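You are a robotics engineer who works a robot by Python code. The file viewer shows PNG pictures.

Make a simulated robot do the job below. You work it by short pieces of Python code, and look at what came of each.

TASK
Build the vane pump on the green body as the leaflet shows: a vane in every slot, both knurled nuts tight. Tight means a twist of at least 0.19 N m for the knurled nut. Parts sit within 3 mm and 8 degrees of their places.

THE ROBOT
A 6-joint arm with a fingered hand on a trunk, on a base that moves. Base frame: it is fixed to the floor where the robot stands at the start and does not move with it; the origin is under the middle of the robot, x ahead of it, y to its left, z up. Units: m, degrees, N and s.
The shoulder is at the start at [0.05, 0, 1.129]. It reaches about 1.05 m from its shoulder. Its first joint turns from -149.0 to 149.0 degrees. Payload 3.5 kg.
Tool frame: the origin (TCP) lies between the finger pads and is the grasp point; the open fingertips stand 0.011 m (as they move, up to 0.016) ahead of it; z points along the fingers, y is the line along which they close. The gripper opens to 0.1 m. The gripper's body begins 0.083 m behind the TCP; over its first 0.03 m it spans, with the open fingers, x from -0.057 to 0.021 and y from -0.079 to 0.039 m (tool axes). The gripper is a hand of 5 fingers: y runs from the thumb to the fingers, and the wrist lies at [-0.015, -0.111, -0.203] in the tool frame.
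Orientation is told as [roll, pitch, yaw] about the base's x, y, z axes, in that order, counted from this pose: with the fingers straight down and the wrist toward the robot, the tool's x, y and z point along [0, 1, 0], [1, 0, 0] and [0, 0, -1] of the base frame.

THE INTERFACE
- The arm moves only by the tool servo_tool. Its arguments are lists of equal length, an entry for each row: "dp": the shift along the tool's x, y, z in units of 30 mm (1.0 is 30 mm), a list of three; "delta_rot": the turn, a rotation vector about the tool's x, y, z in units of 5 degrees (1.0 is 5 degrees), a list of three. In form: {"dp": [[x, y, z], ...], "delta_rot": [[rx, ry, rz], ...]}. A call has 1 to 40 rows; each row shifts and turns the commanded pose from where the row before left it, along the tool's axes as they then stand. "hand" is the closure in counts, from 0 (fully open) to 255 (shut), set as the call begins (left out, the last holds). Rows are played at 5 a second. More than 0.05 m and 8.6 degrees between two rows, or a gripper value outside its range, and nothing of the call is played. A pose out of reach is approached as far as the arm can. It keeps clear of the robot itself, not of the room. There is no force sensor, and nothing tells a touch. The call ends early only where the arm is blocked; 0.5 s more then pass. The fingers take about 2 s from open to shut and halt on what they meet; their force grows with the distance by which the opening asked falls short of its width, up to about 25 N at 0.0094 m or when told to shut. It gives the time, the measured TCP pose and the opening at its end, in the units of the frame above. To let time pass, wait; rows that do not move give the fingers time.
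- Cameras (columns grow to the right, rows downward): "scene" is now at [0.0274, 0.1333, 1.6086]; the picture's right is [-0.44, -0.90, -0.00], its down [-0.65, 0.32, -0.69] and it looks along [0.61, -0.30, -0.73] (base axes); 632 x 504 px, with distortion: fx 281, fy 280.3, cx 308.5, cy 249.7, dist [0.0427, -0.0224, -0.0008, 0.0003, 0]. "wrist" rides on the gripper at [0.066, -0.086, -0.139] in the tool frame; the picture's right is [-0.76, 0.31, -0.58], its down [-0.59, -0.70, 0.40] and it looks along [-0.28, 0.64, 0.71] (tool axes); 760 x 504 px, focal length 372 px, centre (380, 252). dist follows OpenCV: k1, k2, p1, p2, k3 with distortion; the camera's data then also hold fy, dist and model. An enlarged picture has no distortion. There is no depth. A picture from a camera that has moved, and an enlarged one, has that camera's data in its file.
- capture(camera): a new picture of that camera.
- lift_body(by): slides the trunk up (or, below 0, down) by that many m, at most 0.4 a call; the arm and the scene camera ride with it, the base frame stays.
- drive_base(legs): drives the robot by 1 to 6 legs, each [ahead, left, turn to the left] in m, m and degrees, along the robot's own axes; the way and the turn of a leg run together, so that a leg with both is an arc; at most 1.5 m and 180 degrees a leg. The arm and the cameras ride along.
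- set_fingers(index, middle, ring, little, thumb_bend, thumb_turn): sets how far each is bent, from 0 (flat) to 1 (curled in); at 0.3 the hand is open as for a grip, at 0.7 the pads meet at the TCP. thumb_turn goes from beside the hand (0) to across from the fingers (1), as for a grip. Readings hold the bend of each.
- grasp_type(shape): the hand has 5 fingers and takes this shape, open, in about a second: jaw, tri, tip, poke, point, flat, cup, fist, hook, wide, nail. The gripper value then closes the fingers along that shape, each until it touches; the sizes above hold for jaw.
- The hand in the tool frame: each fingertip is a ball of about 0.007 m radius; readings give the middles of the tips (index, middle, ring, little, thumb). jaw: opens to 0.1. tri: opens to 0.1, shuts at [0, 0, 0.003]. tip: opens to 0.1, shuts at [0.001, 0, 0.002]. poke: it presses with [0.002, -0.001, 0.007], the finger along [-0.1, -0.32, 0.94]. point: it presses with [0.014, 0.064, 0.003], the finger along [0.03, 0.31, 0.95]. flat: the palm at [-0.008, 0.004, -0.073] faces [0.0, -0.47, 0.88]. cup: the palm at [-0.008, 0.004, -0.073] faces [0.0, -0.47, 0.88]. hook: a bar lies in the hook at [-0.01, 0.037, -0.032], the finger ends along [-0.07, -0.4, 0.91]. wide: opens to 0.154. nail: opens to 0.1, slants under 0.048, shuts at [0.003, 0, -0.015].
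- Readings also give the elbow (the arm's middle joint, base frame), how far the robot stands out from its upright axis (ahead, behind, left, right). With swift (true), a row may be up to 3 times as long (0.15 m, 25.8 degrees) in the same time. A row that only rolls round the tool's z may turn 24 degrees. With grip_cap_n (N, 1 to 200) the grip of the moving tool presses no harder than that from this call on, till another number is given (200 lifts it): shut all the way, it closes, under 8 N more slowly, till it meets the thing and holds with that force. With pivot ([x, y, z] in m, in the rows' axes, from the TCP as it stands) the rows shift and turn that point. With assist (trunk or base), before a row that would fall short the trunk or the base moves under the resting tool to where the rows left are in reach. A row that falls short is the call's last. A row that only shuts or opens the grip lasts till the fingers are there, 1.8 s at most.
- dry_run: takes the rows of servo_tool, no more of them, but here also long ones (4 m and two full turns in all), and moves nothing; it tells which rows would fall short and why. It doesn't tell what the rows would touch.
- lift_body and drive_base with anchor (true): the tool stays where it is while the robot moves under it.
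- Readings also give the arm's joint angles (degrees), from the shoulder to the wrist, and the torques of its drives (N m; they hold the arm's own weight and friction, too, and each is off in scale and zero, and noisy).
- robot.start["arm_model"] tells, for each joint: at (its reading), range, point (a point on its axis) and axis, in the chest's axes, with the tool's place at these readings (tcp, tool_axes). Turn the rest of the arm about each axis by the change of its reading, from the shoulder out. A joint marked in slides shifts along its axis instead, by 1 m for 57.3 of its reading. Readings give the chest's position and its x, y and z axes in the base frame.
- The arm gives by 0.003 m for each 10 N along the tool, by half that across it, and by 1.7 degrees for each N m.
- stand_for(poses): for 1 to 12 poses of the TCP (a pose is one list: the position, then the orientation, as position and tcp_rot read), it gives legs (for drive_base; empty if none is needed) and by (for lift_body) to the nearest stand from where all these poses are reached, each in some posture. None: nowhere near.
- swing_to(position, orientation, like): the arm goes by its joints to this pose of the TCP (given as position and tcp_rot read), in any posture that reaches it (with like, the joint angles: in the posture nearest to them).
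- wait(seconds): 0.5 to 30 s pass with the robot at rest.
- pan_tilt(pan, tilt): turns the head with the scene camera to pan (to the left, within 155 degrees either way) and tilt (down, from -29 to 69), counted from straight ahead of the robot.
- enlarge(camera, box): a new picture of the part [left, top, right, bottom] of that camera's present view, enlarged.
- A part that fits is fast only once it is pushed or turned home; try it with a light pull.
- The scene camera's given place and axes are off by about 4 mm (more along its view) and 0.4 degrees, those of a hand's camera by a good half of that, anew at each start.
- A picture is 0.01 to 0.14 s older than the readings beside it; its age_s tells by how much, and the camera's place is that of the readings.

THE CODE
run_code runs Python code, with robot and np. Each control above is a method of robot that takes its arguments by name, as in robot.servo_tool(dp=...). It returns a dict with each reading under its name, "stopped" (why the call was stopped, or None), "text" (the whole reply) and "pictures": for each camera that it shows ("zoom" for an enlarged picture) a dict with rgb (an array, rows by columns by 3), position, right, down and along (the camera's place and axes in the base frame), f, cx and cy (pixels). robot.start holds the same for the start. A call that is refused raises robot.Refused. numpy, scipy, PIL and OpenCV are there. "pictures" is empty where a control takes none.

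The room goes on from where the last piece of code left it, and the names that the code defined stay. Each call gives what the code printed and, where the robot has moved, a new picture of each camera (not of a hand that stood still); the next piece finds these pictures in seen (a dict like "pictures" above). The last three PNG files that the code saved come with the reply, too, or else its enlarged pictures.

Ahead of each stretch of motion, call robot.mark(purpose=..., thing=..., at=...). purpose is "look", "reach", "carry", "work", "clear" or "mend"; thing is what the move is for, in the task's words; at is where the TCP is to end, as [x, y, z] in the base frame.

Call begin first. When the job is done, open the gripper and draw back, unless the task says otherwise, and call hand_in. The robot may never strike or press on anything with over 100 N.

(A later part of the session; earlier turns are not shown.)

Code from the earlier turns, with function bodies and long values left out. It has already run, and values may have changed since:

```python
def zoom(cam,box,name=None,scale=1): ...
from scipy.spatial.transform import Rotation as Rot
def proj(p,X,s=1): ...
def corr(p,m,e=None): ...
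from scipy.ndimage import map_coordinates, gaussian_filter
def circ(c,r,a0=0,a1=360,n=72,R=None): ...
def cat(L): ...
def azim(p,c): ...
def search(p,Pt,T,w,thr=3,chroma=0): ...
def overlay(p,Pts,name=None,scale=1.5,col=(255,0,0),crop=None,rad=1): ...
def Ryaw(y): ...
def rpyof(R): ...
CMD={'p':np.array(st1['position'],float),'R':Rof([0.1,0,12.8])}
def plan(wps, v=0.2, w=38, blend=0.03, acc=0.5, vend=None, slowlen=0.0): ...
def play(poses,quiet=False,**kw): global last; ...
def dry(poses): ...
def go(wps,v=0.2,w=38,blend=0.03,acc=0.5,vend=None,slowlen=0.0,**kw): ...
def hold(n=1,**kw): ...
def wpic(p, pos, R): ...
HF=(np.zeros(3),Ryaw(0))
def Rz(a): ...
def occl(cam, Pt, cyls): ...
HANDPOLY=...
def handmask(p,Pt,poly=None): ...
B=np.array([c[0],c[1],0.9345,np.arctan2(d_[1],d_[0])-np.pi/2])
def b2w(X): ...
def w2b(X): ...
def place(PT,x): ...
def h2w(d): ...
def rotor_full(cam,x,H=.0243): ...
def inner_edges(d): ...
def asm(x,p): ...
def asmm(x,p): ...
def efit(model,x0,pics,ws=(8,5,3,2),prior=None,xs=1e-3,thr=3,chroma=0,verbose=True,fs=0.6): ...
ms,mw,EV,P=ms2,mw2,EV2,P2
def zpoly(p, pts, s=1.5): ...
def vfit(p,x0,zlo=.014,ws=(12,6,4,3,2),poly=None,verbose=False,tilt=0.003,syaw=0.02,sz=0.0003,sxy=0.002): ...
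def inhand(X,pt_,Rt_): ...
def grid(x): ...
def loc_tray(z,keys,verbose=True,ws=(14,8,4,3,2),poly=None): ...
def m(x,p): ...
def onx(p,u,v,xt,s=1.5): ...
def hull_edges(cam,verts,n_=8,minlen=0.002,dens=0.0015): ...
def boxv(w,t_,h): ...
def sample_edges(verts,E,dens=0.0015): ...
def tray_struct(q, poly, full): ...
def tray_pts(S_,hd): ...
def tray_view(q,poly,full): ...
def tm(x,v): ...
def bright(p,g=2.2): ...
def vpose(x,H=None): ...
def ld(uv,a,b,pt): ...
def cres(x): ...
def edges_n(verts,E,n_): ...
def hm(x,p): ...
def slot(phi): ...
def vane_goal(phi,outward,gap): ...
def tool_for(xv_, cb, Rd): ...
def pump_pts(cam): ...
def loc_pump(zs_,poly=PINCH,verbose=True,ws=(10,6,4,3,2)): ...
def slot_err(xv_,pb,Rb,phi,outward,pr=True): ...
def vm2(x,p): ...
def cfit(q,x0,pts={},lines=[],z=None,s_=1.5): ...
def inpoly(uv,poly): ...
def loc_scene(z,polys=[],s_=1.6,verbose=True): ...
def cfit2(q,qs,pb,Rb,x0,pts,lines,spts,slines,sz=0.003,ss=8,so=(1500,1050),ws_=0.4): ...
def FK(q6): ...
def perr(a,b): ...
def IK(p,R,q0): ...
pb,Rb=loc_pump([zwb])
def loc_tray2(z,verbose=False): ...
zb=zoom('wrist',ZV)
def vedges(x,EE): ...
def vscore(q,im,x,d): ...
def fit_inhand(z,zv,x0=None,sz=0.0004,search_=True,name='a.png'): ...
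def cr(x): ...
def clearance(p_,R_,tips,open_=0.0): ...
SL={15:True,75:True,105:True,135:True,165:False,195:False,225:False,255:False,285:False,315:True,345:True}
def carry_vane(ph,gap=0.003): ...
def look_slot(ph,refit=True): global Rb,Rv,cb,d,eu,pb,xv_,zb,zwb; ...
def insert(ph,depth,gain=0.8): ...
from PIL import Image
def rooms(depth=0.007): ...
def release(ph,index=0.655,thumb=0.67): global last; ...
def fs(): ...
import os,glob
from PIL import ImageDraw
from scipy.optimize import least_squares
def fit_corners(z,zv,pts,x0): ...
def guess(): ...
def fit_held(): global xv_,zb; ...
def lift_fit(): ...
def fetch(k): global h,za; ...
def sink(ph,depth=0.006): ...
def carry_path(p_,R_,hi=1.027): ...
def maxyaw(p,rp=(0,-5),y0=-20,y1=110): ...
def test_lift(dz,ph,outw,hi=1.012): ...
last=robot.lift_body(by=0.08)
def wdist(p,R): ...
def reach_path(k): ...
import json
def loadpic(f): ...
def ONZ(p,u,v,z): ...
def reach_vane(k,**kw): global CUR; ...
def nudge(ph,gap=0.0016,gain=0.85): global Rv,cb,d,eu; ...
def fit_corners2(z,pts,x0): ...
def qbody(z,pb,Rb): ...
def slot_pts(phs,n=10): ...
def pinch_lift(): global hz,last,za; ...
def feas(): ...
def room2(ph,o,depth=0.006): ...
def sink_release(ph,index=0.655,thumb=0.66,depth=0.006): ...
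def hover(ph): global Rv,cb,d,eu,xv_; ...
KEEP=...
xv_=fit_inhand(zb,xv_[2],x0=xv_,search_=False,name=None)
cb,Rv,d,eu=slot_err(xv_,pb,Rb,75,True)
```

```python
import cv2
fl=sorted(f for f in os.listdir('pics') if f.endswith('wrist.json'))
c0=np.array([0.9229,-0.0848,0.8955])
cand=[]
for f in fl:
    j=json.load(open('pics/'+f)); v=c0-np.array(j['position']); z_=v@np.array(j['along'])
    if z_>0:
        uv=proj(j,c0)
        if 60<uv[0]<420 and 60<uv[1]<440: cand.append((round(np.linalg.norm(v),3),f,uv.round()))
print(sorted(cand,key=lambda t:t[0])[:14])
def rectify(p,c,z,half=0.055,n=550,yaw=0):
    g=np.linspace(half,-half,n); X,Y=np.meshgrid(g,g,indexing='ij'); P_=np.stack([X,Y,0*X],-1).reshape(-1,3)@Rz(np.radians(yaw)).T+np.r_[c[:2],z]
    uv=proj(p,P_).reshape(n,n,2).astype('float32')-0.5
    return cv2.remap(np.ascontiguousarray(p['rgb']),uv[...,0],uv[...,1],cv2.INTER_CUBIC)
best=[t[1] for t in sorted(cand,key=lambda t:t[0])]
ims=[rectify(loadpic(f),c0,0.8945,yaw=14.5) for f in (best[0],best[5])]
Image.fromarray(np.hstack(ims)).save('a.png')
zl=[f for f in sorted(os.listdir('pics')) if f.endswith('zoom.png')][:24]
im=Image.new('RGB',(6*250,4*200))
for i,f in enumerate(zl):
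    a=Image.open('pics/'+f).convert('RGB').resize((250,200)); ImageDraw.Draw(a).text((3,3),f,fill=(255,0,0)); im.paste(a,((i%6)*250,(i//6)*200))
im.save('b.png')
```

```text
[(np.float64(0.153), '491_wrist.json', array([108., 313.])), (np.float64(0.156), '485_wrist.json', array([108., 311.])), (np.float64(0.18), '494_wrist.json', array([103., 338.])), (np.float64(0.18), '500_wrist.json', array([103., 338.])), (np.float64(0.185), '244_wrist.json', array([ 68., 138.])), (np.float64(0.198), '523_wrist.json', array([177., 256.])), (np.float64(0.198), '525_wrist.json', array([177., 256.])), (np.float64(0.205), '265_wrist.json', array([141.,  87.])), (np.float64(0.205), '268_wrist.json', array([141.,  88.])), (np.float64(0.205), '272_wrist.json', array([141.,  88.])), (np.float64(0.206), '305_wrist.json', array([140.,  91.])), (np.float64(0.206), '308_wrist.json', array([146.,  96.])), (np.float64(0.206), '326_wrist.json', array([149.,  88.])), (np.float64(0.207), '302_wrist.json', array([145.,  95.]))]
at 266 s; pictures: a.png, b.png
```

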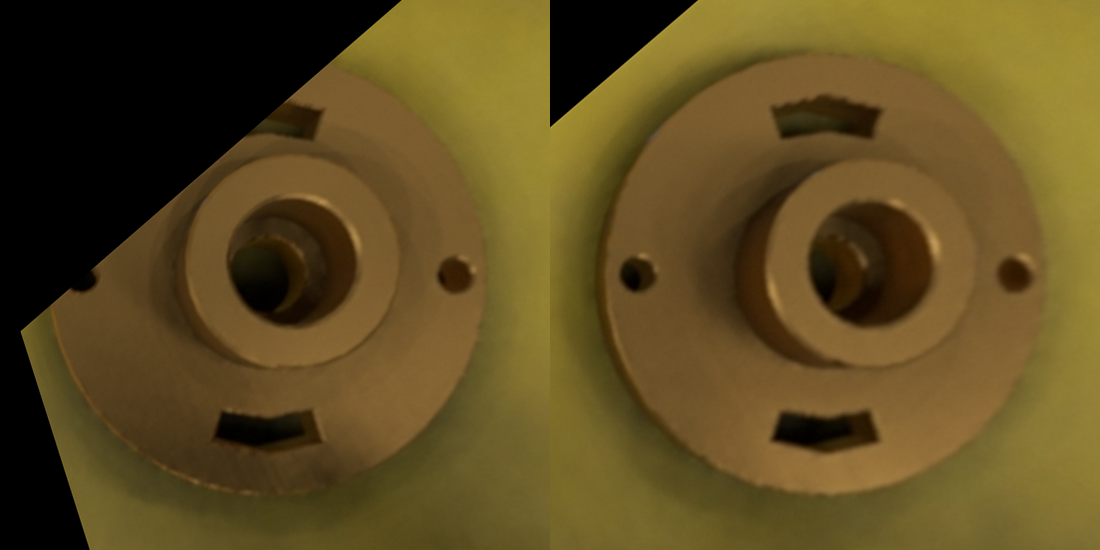

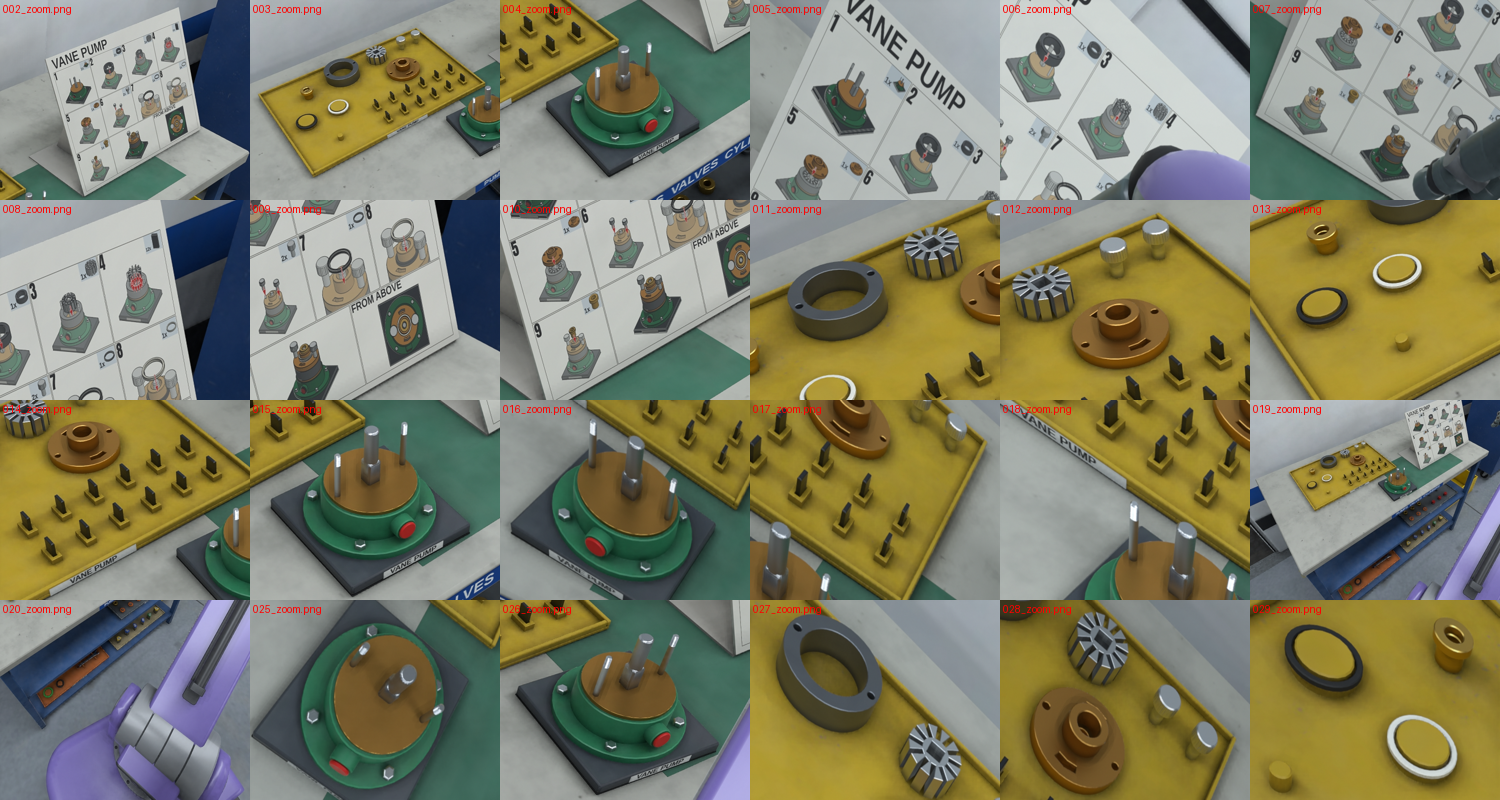

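View /workdir/runs/start0/pics/009_zoom.png

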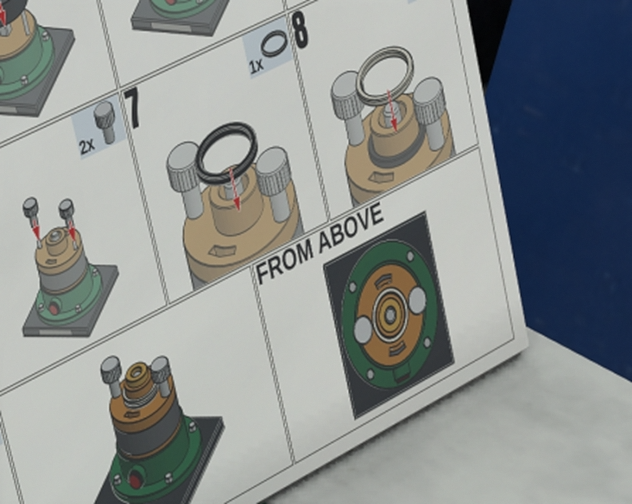

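View /workdir/runs/start0/pics/007_zoom.png

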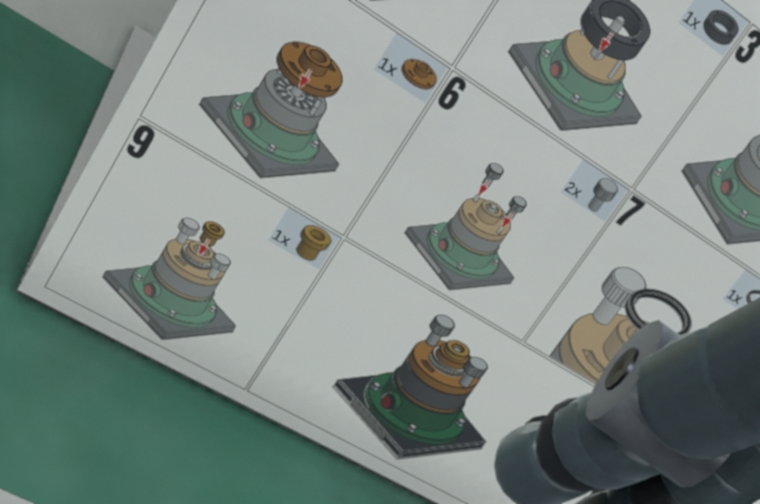

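```python
zs_=zoom('scene',[325,200,385,248])
names=['491_wrist.json','494_wrist.json','523_wrist.json','265_wrist.json','244_wrist.json']
CP=[corr(loadpic(f),mw) for f in names]+[corr(KEEP['cover'],mw),corr(zs_,ms)]
def cover_pts(x,az,full=True):
    # local frame: origin = centre of flange top
    rf,tf,rb,hb,ri,rh,yh=x
    L=[circ([0,0,0],rf,n=72),circ([0,0,-tf],rf,az-60,az+60,n=20),circ([0,0,hb],rb,n=40),circ([0,0,hb],ri,n=30),circ([0,0,0],rb,az-60,az+60,n=12),circ([0,yh,0],rh,n=14),circ([0,-yh,0],rh,n=14)]
    return cat(L)
CD0=np.array([.044,.009,.0175,.018,.0105,.0035,.0375]); X0=np.r_[0.9229,-0.0848,0.8945,np.radians(14.5),CD0,np.zeros(3*len(CP))]
VIEW=[]
for i,p in enumerate(CP):
    az=azim(p,X0[:3])-14.5; Pt,T=cover_pts(CD0,az); cam=Rz(-X0[3])@(np.array(p['position'])-X0[:3])
    VIEW.append((i,p,az,~occl(cam,Pt+[0,0,1e-4],[(0,0,CD0[2]-0.0007,0,CD0[3]-0.0003)])))
def mcov(x,vw):
    i,p,az,mk=vw; Pt,T=cover_pts(x[4:11],az); Pt,T=place((Pt[mk],T[mk]),np.r_[x[:3],0,0,x[3]])
    q=dict(p); q['position']=np.array(p['position'])+x[11+3*i:14+3*i]; return q,Pt,T
XC=efit(mcov,X0,VIEW,ws=(5,3,2),prior=lambda x:x[11:]/0.0008,thr=2)
print((XC[:3]*1e3).round(1),np.degrees(XC[3]),(XC[4:11]*1e3).round(2)); print((XC[11:].reshape(-1,3)*1e3).round(1))
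q,Pt,T=mcov(XC,VIEW[2]); overlay(bright(q),Pt,'a.png',scale=4,crop=(160,660,1120,1440))
q,Pt,T=mcov(XC,VIEW[5]); overlay(bright(q),Pt,'b.png',scale=1.5)
q,Pt,T=mcov(XC,VIEW[6]); overlay(q,Pt,'c.png',scale=1.5)
```

```text
n [161, 166, 197, 190, 145, 182, 202] med 0.31 x*1e3 [923.35 -83.7  895.37 249.01  43.9   10.96  18.87  17.78  11.21   3.39  37.5   -0.11  -1.03   0.13  -0.88  -0.22  -0.15  -0.53   0.41  -0.59   0.31
   0.66   0.29  -0.04  -0.76  -0.43   0.2   -0.15   0.04   1.05   1.09   0.73] sd*1e3 [0.34 0.34 0.43 1.43 0.07 0.09 0.04 0.06 0.03 0.04 0.08 0.33 0.32 0.35 0.33 0.32 0.36 0.33 0.32 0.37 0.33 0.32 0.35 0.33 0.32 0.36 0.32 0.36 0.33
 0.62 0.37 0.55]
[923.4 -83.7 895.4] 14.267286785007274 [43.9  10.96 18.87 17.78 11.21  3.39 37.5 ]
[[-0.1 -1.   0.1]
 [-0.9 -0.2 -0.2]
 [-0.5  0.4 -0.6]
 [ 0.3  0.7  0.3]
 [-0.  -0.8 -0.4]
 [ 0.2 -0.2  0. ]
 [ 1.1  1.1  0.7]]
at 266 s; pictures: a.png, b.png, c.png
```

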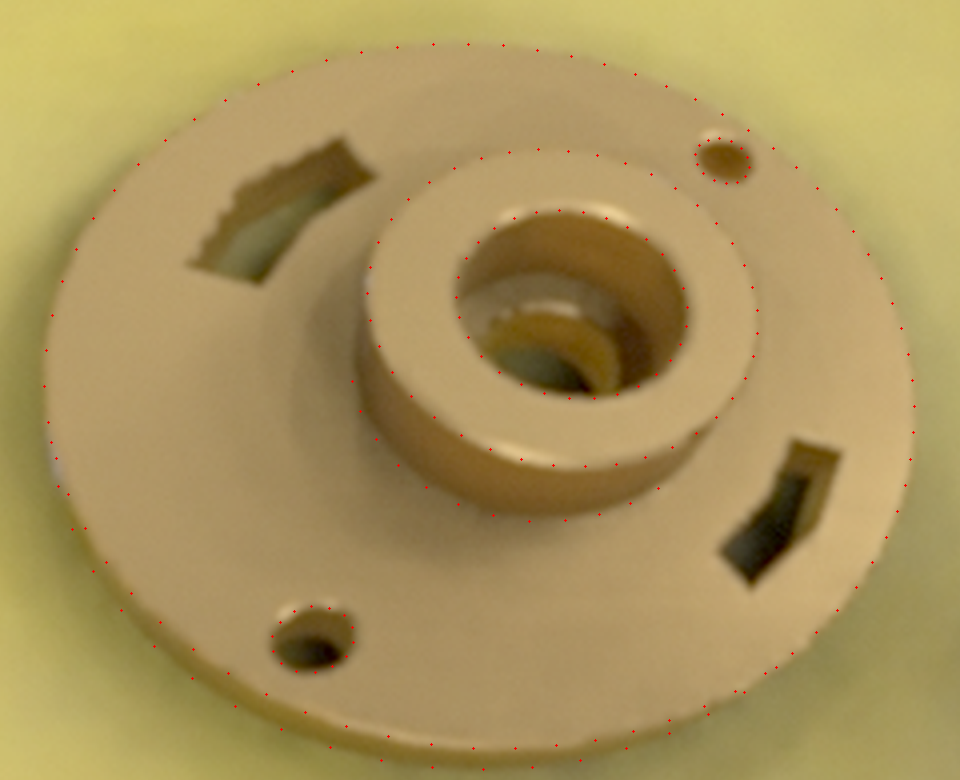

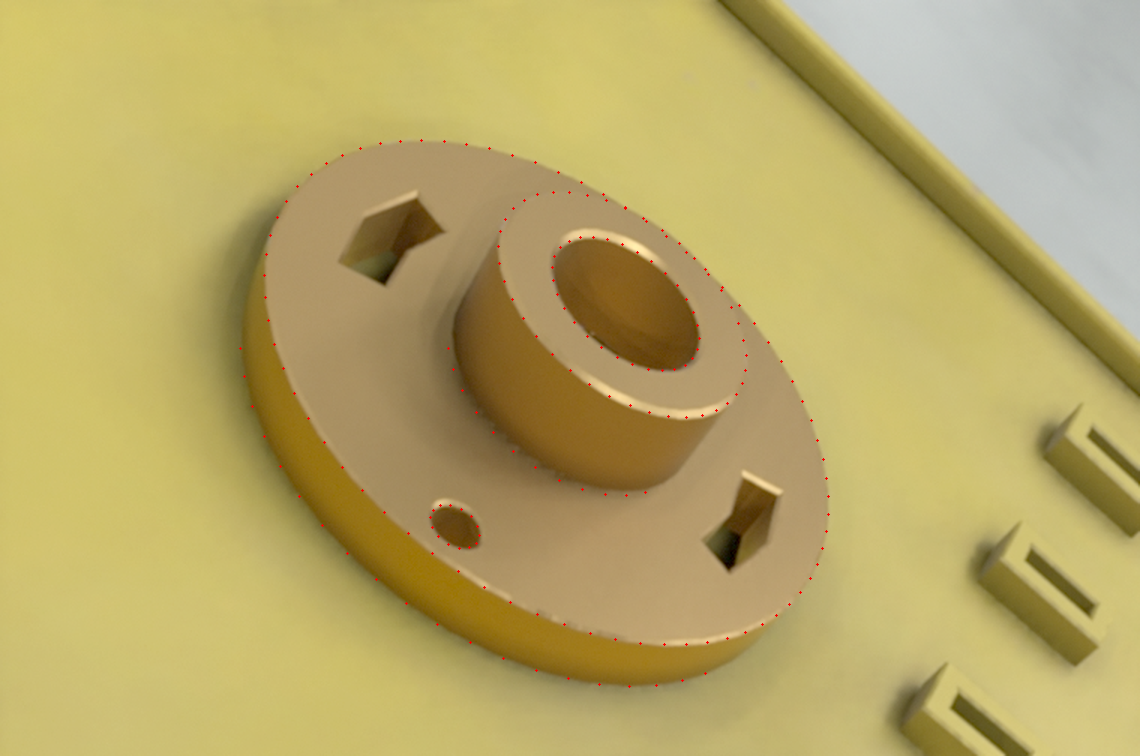

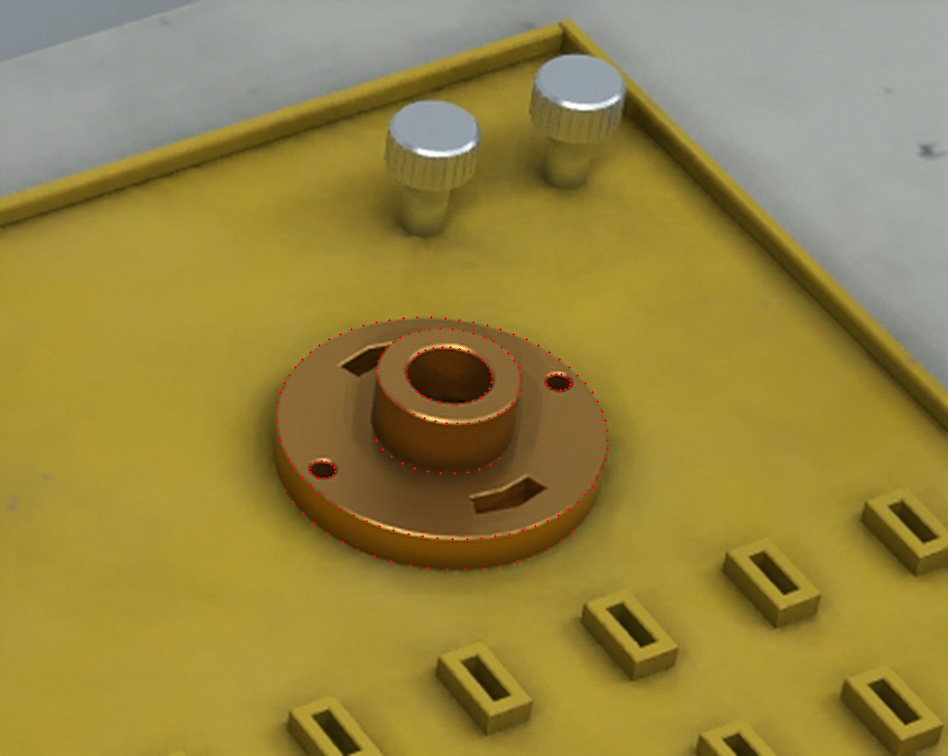

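```python
CD=XC[4:11].copy(); CC=XC[:3].copy(); CY=np.degrees(XC[3])
OFF=np.array([-0.0001,0.0004,0.0014])
gp=CC+[0,0,0.0145]-OFF; hp=gp+[0,0,0.035]
p0=CMD['p'].copy()
ps=plan([(np.r_[p0[:2],1.018],CMD['R']),(np.r_[(p0+(hp-p0)*0.3)[:2],1.018],CY-3),(hp,CY)],v=0.2,w=40,acc=0.4,blend=[0.01,0.05])
t_=dry(ps+[(gp,Ryaw(CY))]); print(t_[:100])
if t_.startswith('every'):
    robot.mark(purpose='reach',thing='bronze cover',at=list(gp)); play(ps)
    last=robot.grasp_type(shape='tri'); print(last['bend'],last['fingertips'],last['grip_width'])
```

```text
every row is in reach
fingertips at the last pose, as now bent (base frame): [[0.935, -0.075, 0.906]
t=269.8 rows=11 pos=[0.9245, -0.084, 0.9448] rot=[-0.2, -0.1, 14.3] err_mm=[1.  0.1 1.3] err_deg=[-0.17 -0.15  0.03] w=0.0185 stop=None
   q=[36.7, 85.1, 0.0, 14.1, 26.1, -57.2, -47.1] tq=[0.01, 27.46, 0.43, -3.06, 0.56, 0.87, -0.05] chestz=1.2103
[0.3, 0.3, 0.89, 0.9, 0.31, 0.98] [[0.0096, 0.0553, 0.0001], [-0.0091, 0.0583, 0.0041], [-0.0238, -0.0137, -0.034], [-0.0349, -0.0123, -0.0396], [0.0, -0.0561, 0.0027]] 0.099
at 271 s; pictures: scene, wrist
```

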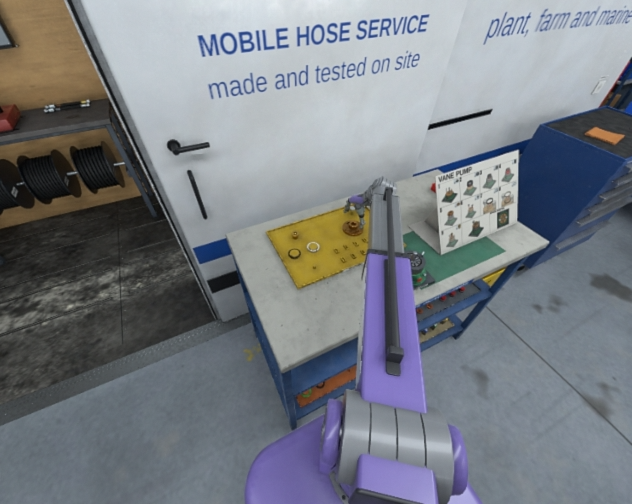

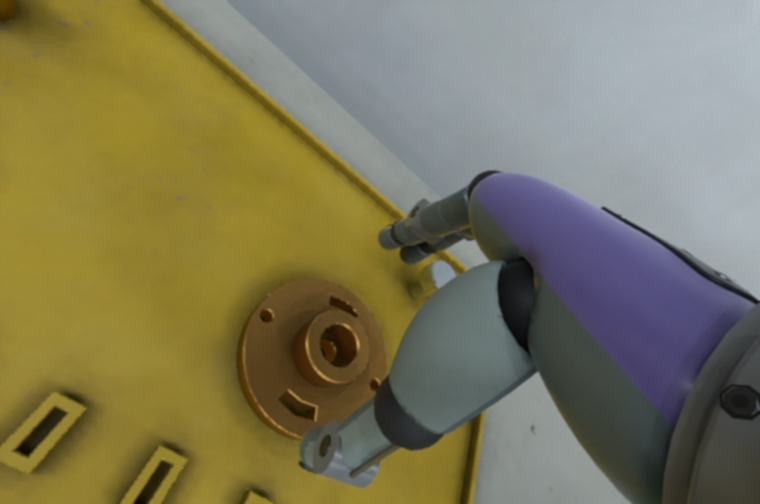

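```python
def fit_cover_hand(z,x0,poly,ws=(8,5,3,2),name='a.png',tilt=0.01):
    q=wpic(z,*HF); cam=np.array(q['position']); az=azim(q,x0[:3])-np.degrees(x0[5]); Pt,T=cover_pts(CD,az)
    cl=Rot.from_euler('xyz',x0[3:]).as_matrix().T@(cam-x0[:3])
    mk=~occl(cl,Pt+[0,0,1e-4],[(0,0,CD[2]-0.0007,0,CD[3]-0.0003)])&handmask(q,place((Pt,T),x0)[0],poly); Pt,T=Pt[mk],T[mk]
    x=efit(lambda x,p:(p,*place((Pt,T),x)),x0,[q],ws=ws,thr=2,prior=lambda x:(x-x0)/np.array([.003,.003,.002,tilt,tilt,.05]),verbose=False)
    print('cover in hand',(x[:3]*1e3).round(2),np.degrees(x[3:]).round(2),'n',efit.n,'med %.2f'%efit.med,'sd',(efit.sd[:3]*1e3).round(2))
    if name: overlay(bright(q),place((Pt,T),x)[0],name,scale=1.5)
    return x
z=zoom('wrist',[215,260,425,450])
x0=np.r_[Rz(np.radians(-CY))@(CC-CMD['p']-OFF),0,0,0]
xh=fit_cover_hand(z,x0,HANDPOLY,tilt=0.003)
want=np.array([0.0007,0,-0.0142])
gp=CMD['p']+Rz(np.radians(CY))@(xh[:3]-want); gy=CY+np.degrees(xh[5]); print(gp,gy)
go([(gp,gy)],v=0.04,acc=0.1,hand=112,grip_cap_n=22); print(last['fingertips'],last['bend'])
```

```text
cover in hand [ -2.65  -0.4  -49.76] [-0.03 -0.05  0.1 ] n [154] med 0.41 sd [0.11 0.07 0.2 ]
[ 0.9203 -0.0853  0.9079] 14.369972191662924
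t=272.7 rows=7 pos=[0.9197, -0.0849, 0.9103] rot=[-0.2, 0.0, 14.3] err_mm=[-0.6  0.4  2.4] err_deg=[-0.19 -0.05 -0.07] w=0.0562 stop=None
   q=[37.0, 82.4, 0.0, 14.1, 27.0, -54.9, -48.9] tq=[-0.18, 24.77, 0.4, -3.66, 0.38, 0.41, -0.05] chestz=1.2103
[[0.0092, 0.0352, 0.0034], [-0.0089, 0.0352, 0.0039], [-0.0241, -0.0175, -0.0409], [-0.0339, -0.0162, -0.0497], [0.0, -0.0351, 0.0023]] [0.48, 0.48, 0.94, 0.96, 0.48, 1.0]
at 273 s; pictures: scene, wrist, a.png
```

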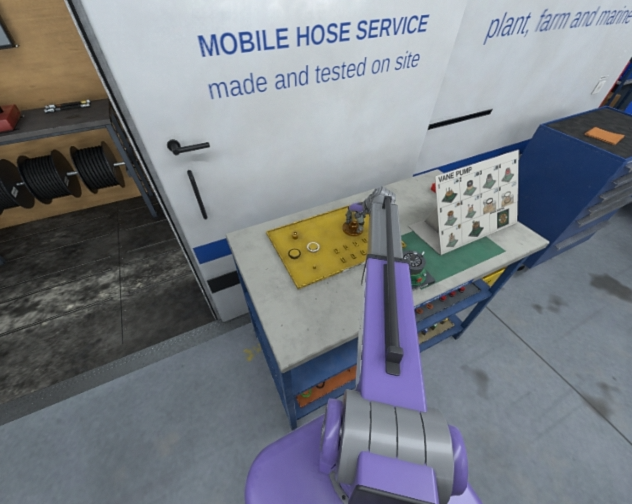

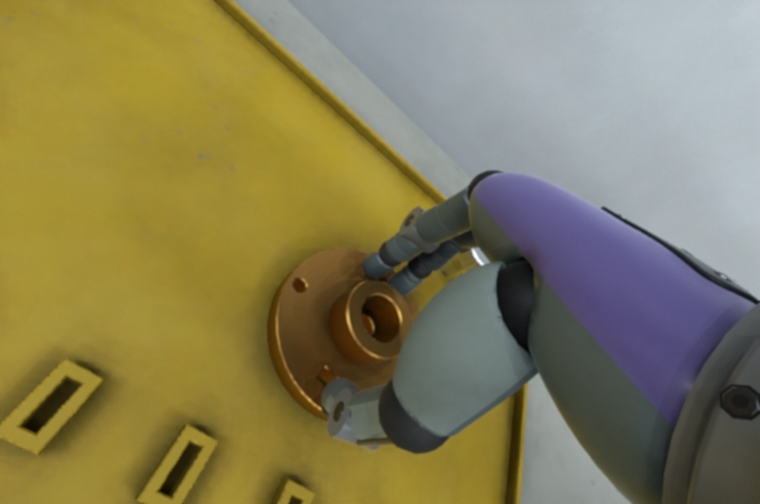

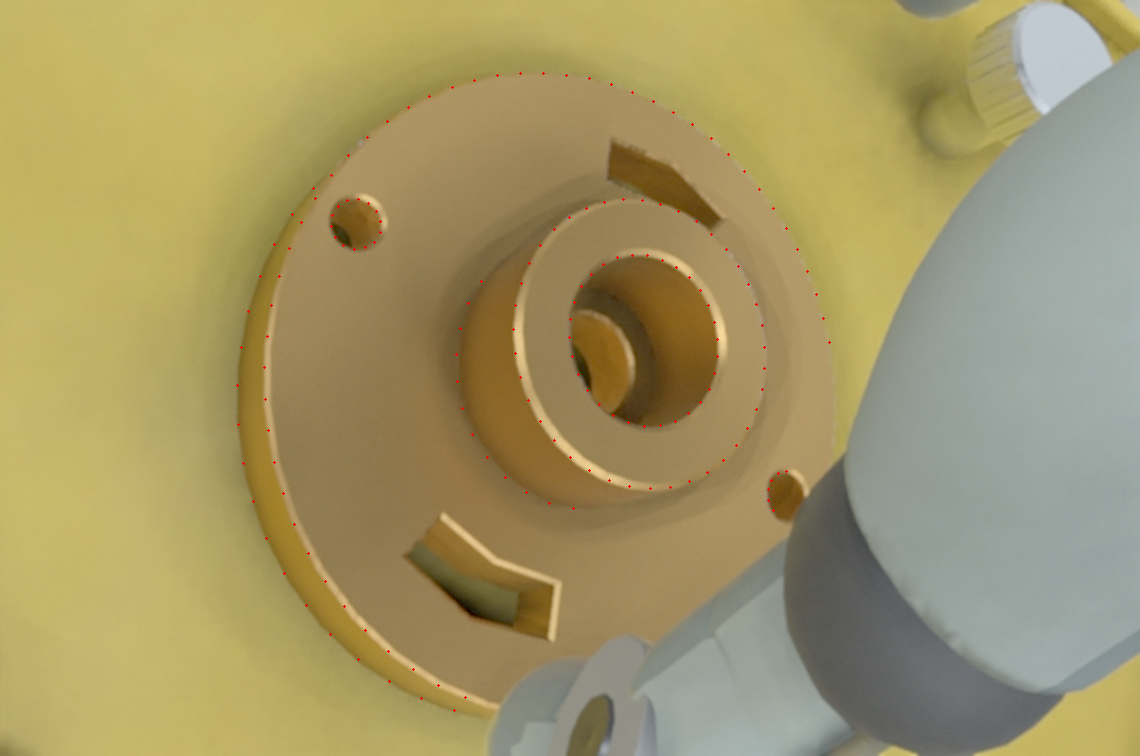

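```python
POLYC=np.array([[470,165],[400,210],[355,255],[352,290],[400,318],[412,318],[392,348],[385,368],[322,358],[315,440],[400,504],[760,504],[760,290]],np.float32)
ZC=[255,230,455,430]
z=zoom('wrist',ZC); xh=fit_cover_hand(z,np.r_[want,0,0,0],POLYC,tilt=0.003)
if np.abs(xh[:2]-want[:2]).max()<0.002 and -0.0165<xh[2]<-0.012:
    hold(1,hand=255,grip_cap_n=22); print(last['fingertips'],last['bend'])
    z=zoom('wrist',ZC); xh=fit_cover_hand(z,xh,POLYC,name='b.png')
```

```text
cover in hand [  3.17  -0.57 -15.1 ] [ 0.04  0.03 -0.02] n [103] med 0.24 sd [0.09 0.06 0.18]
at 273 s; pictures: a.png
```

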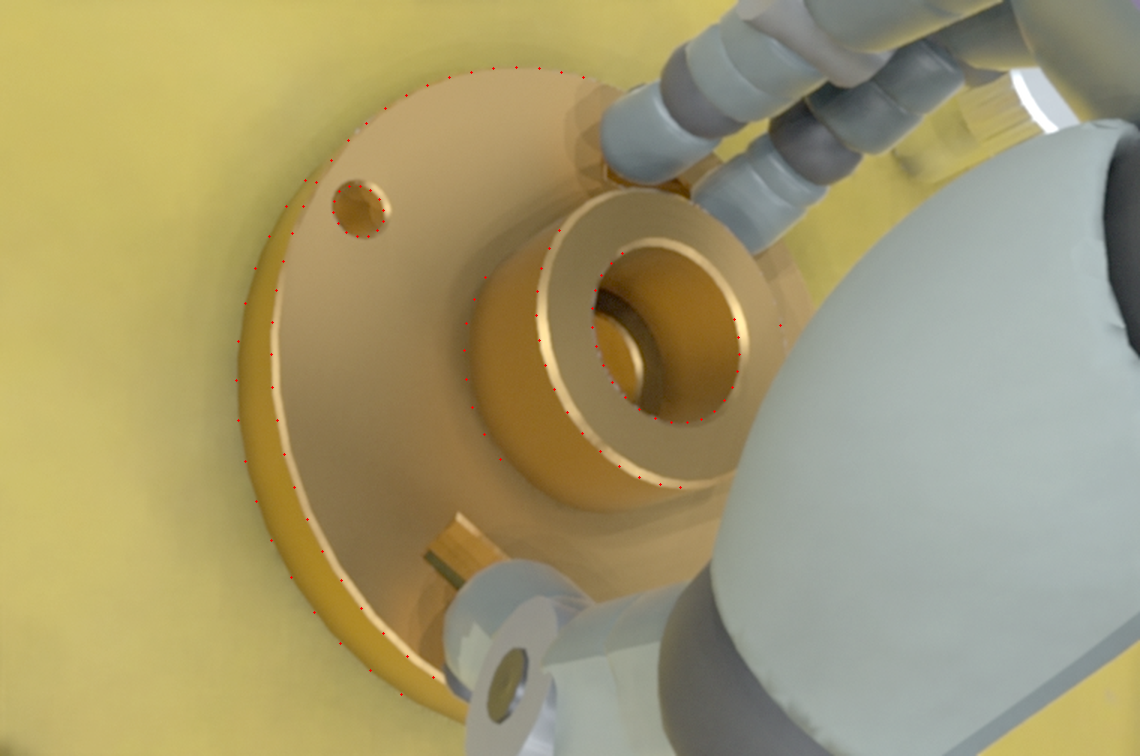

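```python
p1=CMD['p']+Rz(np.radians(CY))@((xh[:3]-want)*[0.8,0.8,0.8])
play([(p1,CMD['R'])]*6,hand=255,grip_cap_n=22); print(last['fingertips'],last['bend'])
z=zoom('wrist',ZC); xh=fit_cover_hand(z,np.r_[want,0,0,0],POLYC,name='b.png')
```

```text
t=274.4 rows=6 pos=[0.9211, -0.0861, 0.91] rot=[-0.2, -0.2, 14.3] err_mm=[-1.2 -0.8  2.8] err_deg=[-0.14 -0.24 -0.07] w=0.0347 stop=None
   q=[37.0, 82.3, 0.0, 14.2, 27.2, -54.7, -49.0] tq=[0.29, 22.44, 0.36, -3.02, 0.27, 0.47, -0.15] chestz=1.2103
[[0.0082, 0.0261, 0.0038], [-0.009, 0.025, 0.0038], [-0.0241, -0.0175, -0.0409], [-0.0339, -0.0162, -0.0497], [0.0002, -0.0252, 0.0024]] [0.55, 0.55, 0.94, 0.96, 0.57, 1.0]
cover in hand [  1.12   0.3  -14.62] [ 0.18  0.25 -0.06] n [101] med 0.30 sd [0.1  0.06 0.19]
at 274 s; pictures: scene, wrist, b.png
```

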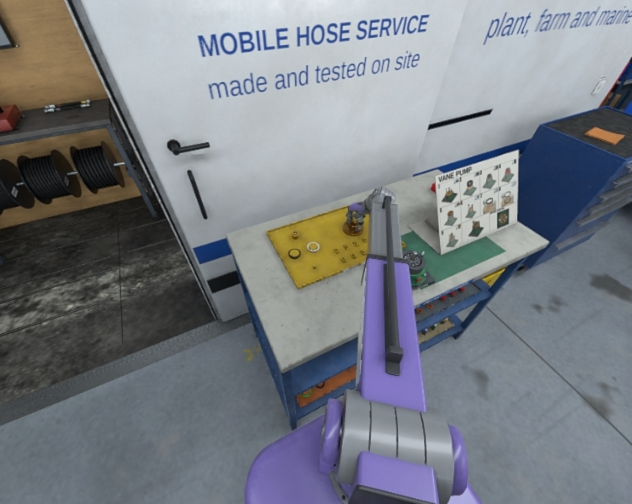

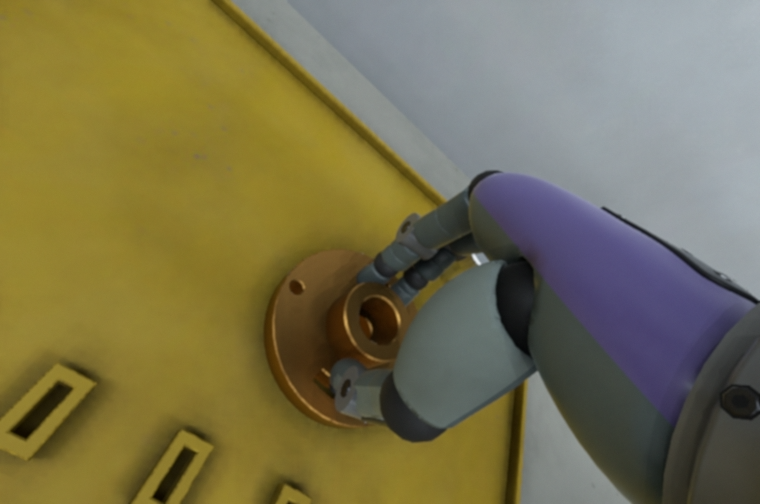

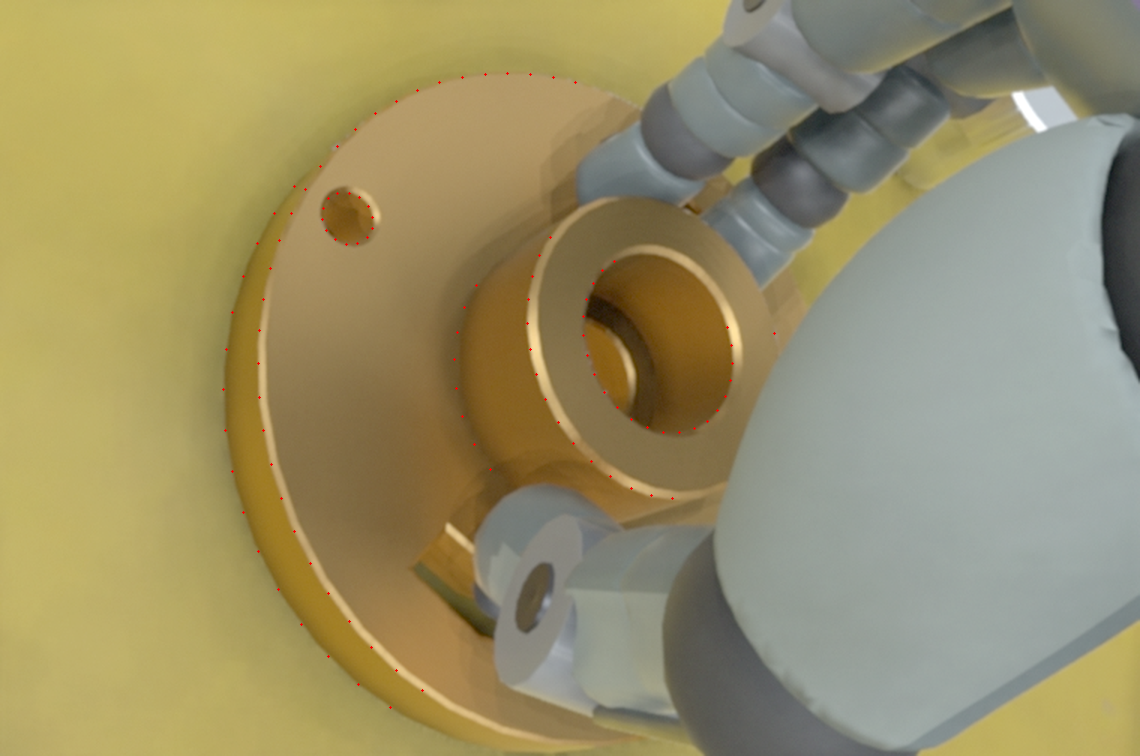

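```python
robot.mark(purpose='carry',thing='bronze cover',at=list(CMD['p']+[0,0,0.03]))
go([(CMD['p']+[0,0,0.03],CMD['R'])],v=0.05,acc=0.1); print(last['fingertips'])
z=zoom('wrist',ZC); xh=fit_cover_hand(z,xh,POLYC,name='b.png',tilt=0.05)
```

```text
t=276.1 rows=6 pos=[0.9213, -0.0867, 0.9401] rot=[-0.2, 0.0, 14.3] err_mm=[-1.  -1.4  2.9] err_deg=[-0.19 -0.05 -0.07] w=0.027 stop=None
   q=[36.9, 84.7, 0.0, 14.0, 26.4, -56.9, -47.6] tq=[0.12, 34.98, 0.48, -3.6, 1.08, 1.27, 0.16] chestz=1.2103
[[0.0092, 0.0226, 0.0033], [-0.0088, 0.0216, 0.0023], [-0.0226, -0.021, -0.0547], [-0.0317, -0.017, -0.062], [0.0003, -0.0215, 0.0031]]
cover in hand [  0.33   0.66 -15.85] [3.6  1.64 2.58] n [88] med 0.41 sd [0.11 0.07 0.21]
at 276 s; pictures: scene, wrist, b.png
```

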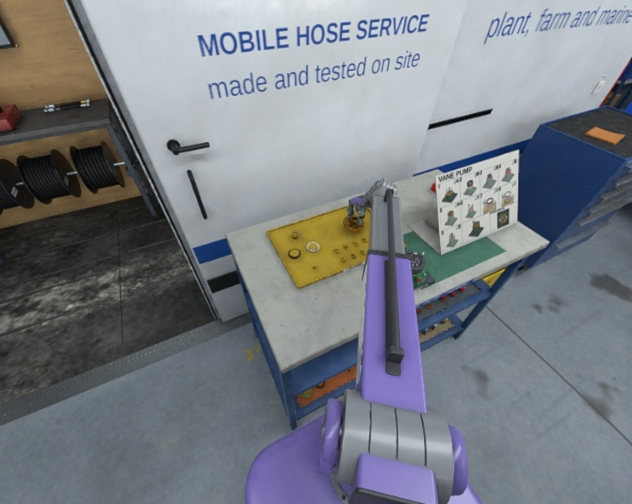

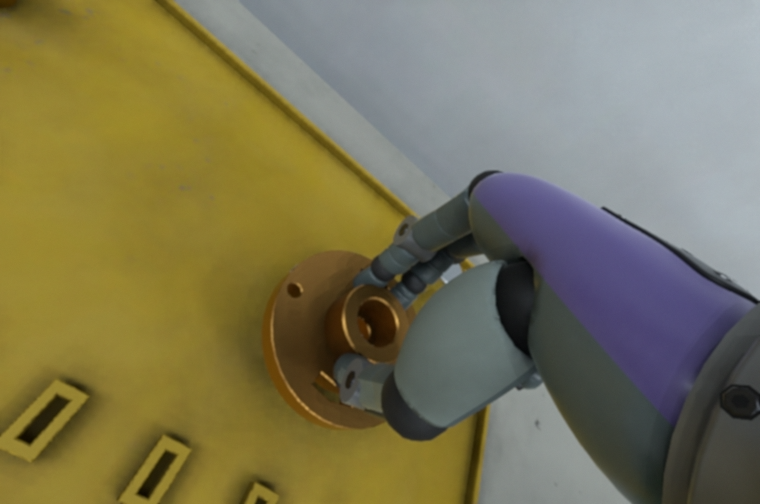

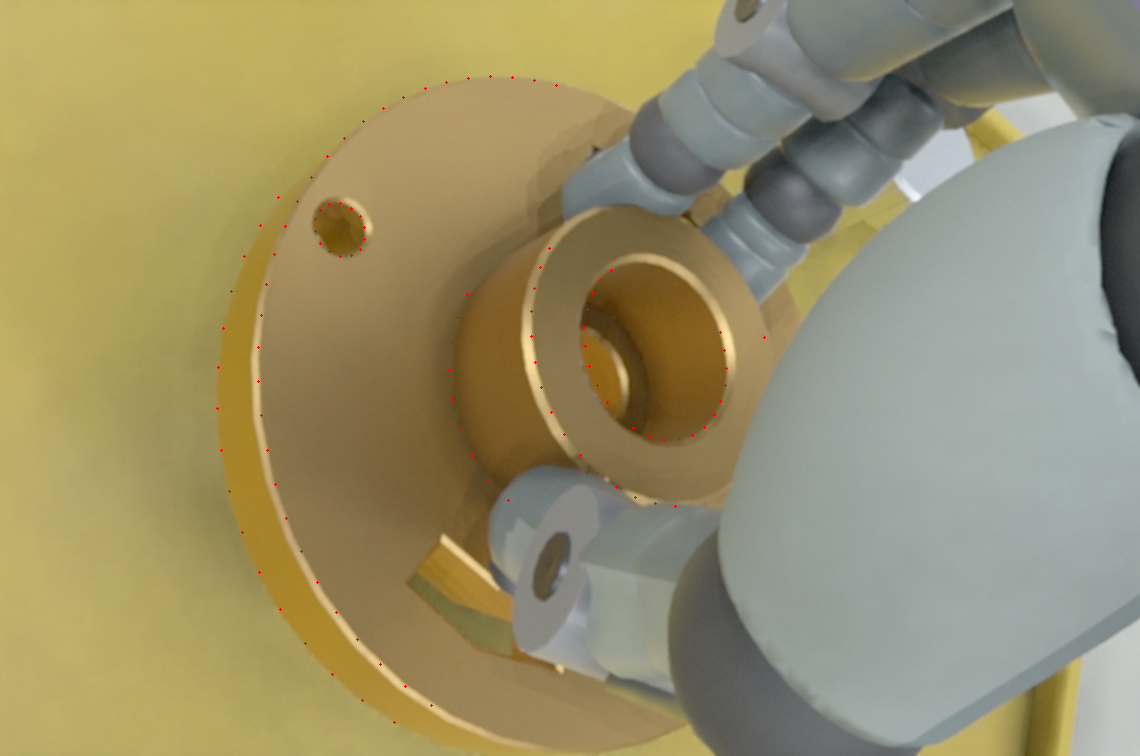

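```python
def search_r(p,Pt,T,w,thr=4):
    uv=np.atleast_2d(proj(p,Pt)); t=np.atleast_2d(proj(p,Pt+1e-4*T))-uv; t/=np.linalg.norm(t,axis=1)[:,None]+1e-12
    nn=np.stack([-t[:,1],t[:,0]],1); k=16; s=np.arange(-w-k/4,w+k/4+.01,0.25); Q=uv[:,None]+nn[:,None]*s[None,:,None]-0.5
    im=gaussian_filter(p['rgb'].astype(float).mean(2),1.0); pr=map_coordinates(im,[Q[...,1],Q[...,0]],order=1,mode='nearest')
    g=pr[:,k:-k]-np.maximum(pr[:,2*k:],pr[:,:-2*k]); sg=s[k:-k]; i=np.argmax(g,1); ar=np.arange(len(i))
    ok=(i>0)&(i<len(sg)-1)&(g[ar,i]>thr)
    wgt=np.clip(g-0.5*g[ar,i][:,None],0,None); off=(wgt*sg).sum(1)/(wgt.sum(1)+1e-9)
    return uv+nn*off[:,None],nn,ok
def efit2(model,x0,pics,ws=(8,5,3,2),prior=None,thr=2.5,fs=0.6):
    # model returns q,Pt,T,isridge
    x=np.array(x0,float)
    for w in ws:
        M=[]
        for p in pics:
            q,Pt,T,rg=model(x,p); e,nn,ok=search(q,Pt,T,w,thr)
            if rg.any(): e[rg],nn[rg],ok[rg]=search_r(q,Pt[rg],T[rg],w+1)
            M.append((e,nn,ok))
        c=max(fs,w/5)
        def res(xx):
            o=[]
            for p,(e,nn,ok) in zip(pics,M):
                q,Pt,T,rg=model(xx,p); d_=(((np.atleast_2d(proj(q,Pt))-e)*nn).sum(1))[ok]; o.append(np.sign(d_)*c*np.sqrt(np.log1p((d_/c)**2)))
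            if prior is not None: o.append(prior(xx))
            return np.concatenate(o)
        s=least_squares(res,x,x_scale=1e-3,max_nfev=30); x=s.x
    efit.sd=np.sqrt(np.diag(np.linalg.pinv(s.jac.T@s.jac))); efit.med=np.median(np.abs(s.fun)); efit.n=[int(m[2].sum()) for m in M]; efit2.M=M
    return x
def cov2(D,az):
    rf,tf,rb,hb,ri,rh,rb0=D
    L=[(circ([0,0,0],rf,az+95,az+265,n=40),0),(circ([0,0,0],rf,az-75,az+75,n=36),1),(circ([0,0,-tf],rf,az-70,az+70,n=30),0),
       (circ([0,0,hb],rb,az-80,az+80,n=24),1),(circ([0,0,hb],rb,az+100,az+260,n=20),0),(circ([0,0,hb],ri,az+110,az+250,n=16),1),(circ([0,0,hb],ri,az-60,az+60,n=14),0),
       (circ([0,0,0.00035],rb0,az-60,az+60,n=12),0)]
    for s in(1,-1): L+=[(circ([0,s*.0375,0],rh,az-70,az+70,n=8),0),(circ([0,s*.0375,0],rh,az+120,az+240,n=7),1)]
    Pt,T=cat([l[0] for l in L]); return Pt,T,np.concatenate([np.full(len(l[0][0]),bool(l[1])) for l in L])
def cview(q,x,D,poly=None,cyl=()):
    cam=np.array(q['position']); cl=Rot.from_euler('xyz',x[3:6]).as_matrix().T@(cam-x[:3]); az=np.degrees(np.arctan2(cl[1],cl[0])); Pt,T,rg=cov2(D,az)
    mk=~occl(cl,Pt+[0,0,1e-4],[(0,0,D[2]-0.0012,0,D[3]-0.0003)]+list(cyl))
    if poly is not None: mk&=handmask(q,place((Pt,T),x)[0],poly)
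    return (q,az,mk)
def cmodel(x,D,vw):
    q,az,mk=vw; Pt,T,rg=cov2(D,az); return (q,*place((Pt[mk],T[mk]),x),rg[mk])
zl=[f for f in sorted(os.listdir('pics')) if f.endswith('zoom.json')][-4:]; print(zl)
ZS=[wpic(loadpic(f),*HF) for f in zl]
XS=[np.array([-.00265,-.0004,-.04976-.00035,0,0,0]),np.array([.00317,-.00057,-.0151-.00035,0,0,0]),np.array([.00112,.0003,-.01462-.00035,0,0,0]),xh*[1,1,1,.3,.3,1]]
D0=np.array([.0437,.0112,.0184,.018,.0115,.0036,.0185])
VW=[(i,cview(q,x,D0,HANDPOLY if i==0 else POLYC)) for i,(q,x) in enumerate(zip(ZS,XS))]
X0=np.r_[np.concatenate(XS),D0]; sg=np.r_[np.tile([.002,.002,.001,.002,.002,.05],3),[.002,.002,.002,.1,.1,.1],[.0001,.002,.002,.002,.002,.002,.002]]
Xf=efit2(lambda x,v:cmodel(x[6*v[0]:6*v[0]+6],x[24:],v[1]),X0,VW,ws=(8,5,3,2),prior=lambda x:(x-X0)/sg)
print(efit.n,efit.med); CD2=Xf[24:]; print((CD2*1e3).round(2))
for i in range(4): print((Xf[6*i:6*i+3]*1e3).round(2),np.degrees(Xf[6*i+3:6*i+6]).round(2))
xh=Xf[18:24].copy(); q,Pt,T,rg=cmodel(xh,CD2,VW[3][1]); overlay(bright(q),[Pt[~rg],Pt[rg]],'b.png',scale=1.5)
```

```text
['620_zoom.json', '623_zoom.json', '625_zoom.json', '628_zoom.json']
[167, 101, 101, 96] 0.2553754710209599
[43.66 12.1  18.59 18.1  11.51  3.79 18.81]
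[ -2.87  -0.22 -49.02] [ 0.06  0.02 -0.08]
[  3.26  -0.6  -14.85] [ 0.04 -0.03 -0.23]
[  1.21   0.24 -14.3 ] [ 0.04  0.02 -0.24]
[  0.41   0.55 -15.22] [ 1.24 -0.45  1.25]
at 276 s; pictures: b.png
```

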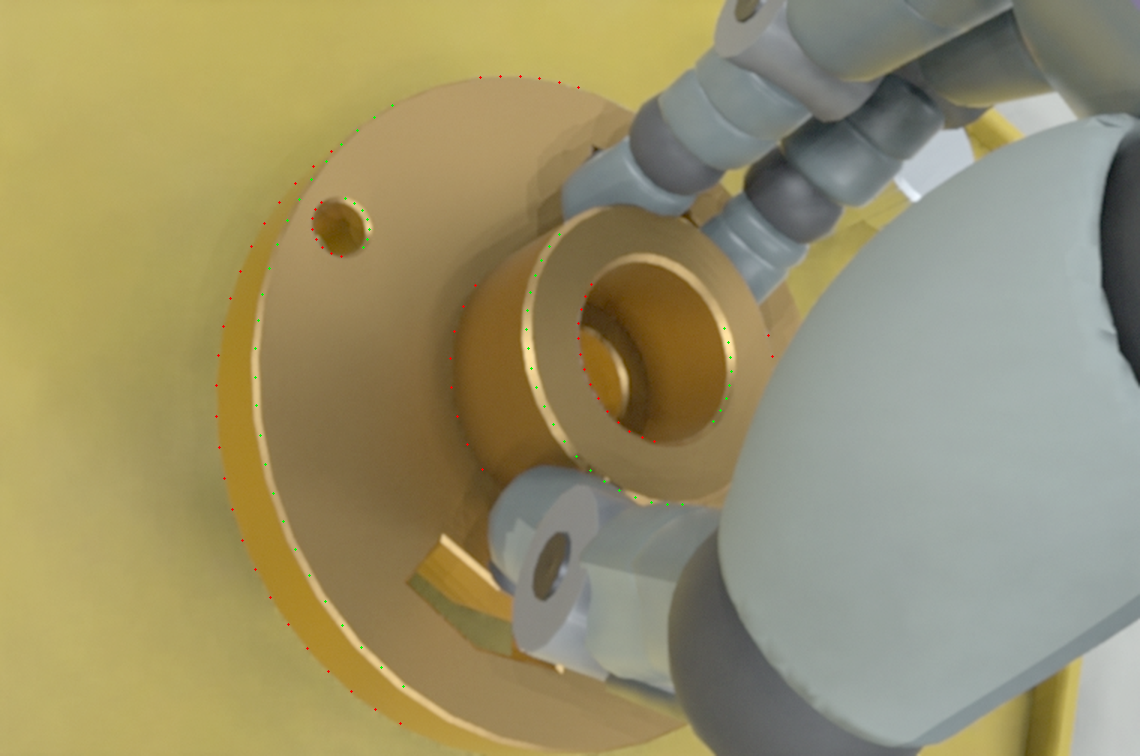

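```python
TB=CD2[1]+0.00035
def tool_for_part(xh,cb,Rd=np.eye(3)):
    Rh=Rot.from_euler('xyz',xh[3:6]).as_matrix(); Q=Rz(B[3])@Rd@Rh.T; return b2w(np.array(cb,float))-Q@xh[:3],Q@Ryaw(0)
p_,R_=tool_for_part(xh,[0,0,0.0606+0.0045+TB]); p_=p_-np.array([-0.0002,0.0004,0.0010]); print(p_,rpyof(R_))
p0=CMD['p'].copy(); dv=(p0-p_)*[1,1,0]; dv/=np.linalg.norm(dv)
ps=plan([(np.r_[(p0-dv*0.02)[:2],1.02],CMD['R']),(np.r_[(p_+dv*0.10)[:2],1.04],R_),(np.r_[p_[:2],1.038],R_),(p_,R_)],v=0.15,w=30,acc=0.22,blend=[0.05,0.04,0.01],vend=0.015,slowlen=0.004)
t_=dry(ps+[(p_-[0,0,0.042],R_)]); print(t_[:100])
if t_.startswith('every'):
    robot.mark(purpose='carry',thing='bronze cover onto the studs',at=list(p_-[0,0,0.039])); play(ps); print(last['fingertips'])
```

```text
[ 0.6531 -0.1962  1.0256] [-1.2465  0.4233  7.9002]
every row is in reach
fingertips at the last pose, as now bent (base frame): [[0.673, -0.185, 0.98],
t=280.4 rows=17 pos=[0.6516, -0.1979, 1.0265] rot=[-1.5, 0.6, 7.8] err_mm=[-1.5 -1.7  0.9] err_deg=[-0.28  0.14 -0.1 ] w=0.0272 stop=None
   q=[58.1, 92.2, 0.0, 4.0, 29.6, -70.1, -58.4] tq=[-0.47, 27.07, 0.35, 0.51, 1.24, 0.96, 0.05] chestz=1.2107
[[0.0092, 0.0226, 0.0033], [-0.0088, 0.0216, 0.0023], [-0.0229, -0.0191, -0.0549], [-0.0326, -0.017, -0.0632], [0.0003, -0.0215, 0.0031]]
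at 280 s; pictures: scene, wrist
```

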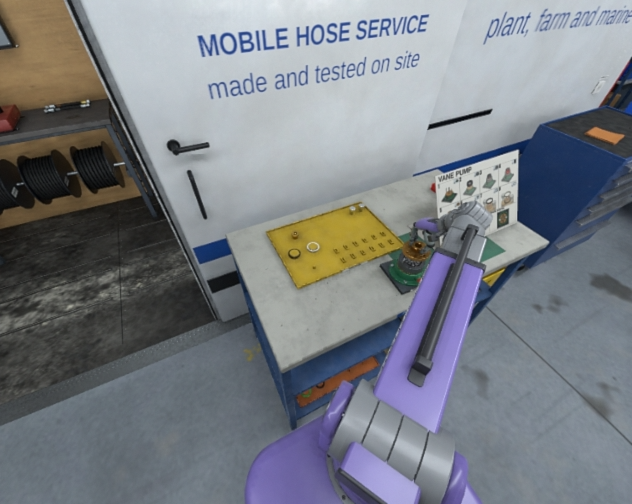

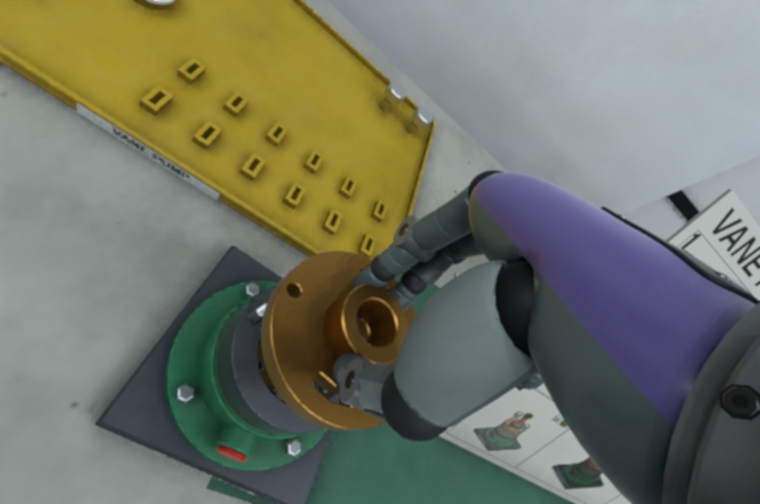

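```python
zsb=zoom('scene',[372,215,452,300],'c.png')
```

```text
at 280 s; pictures: c.png
```

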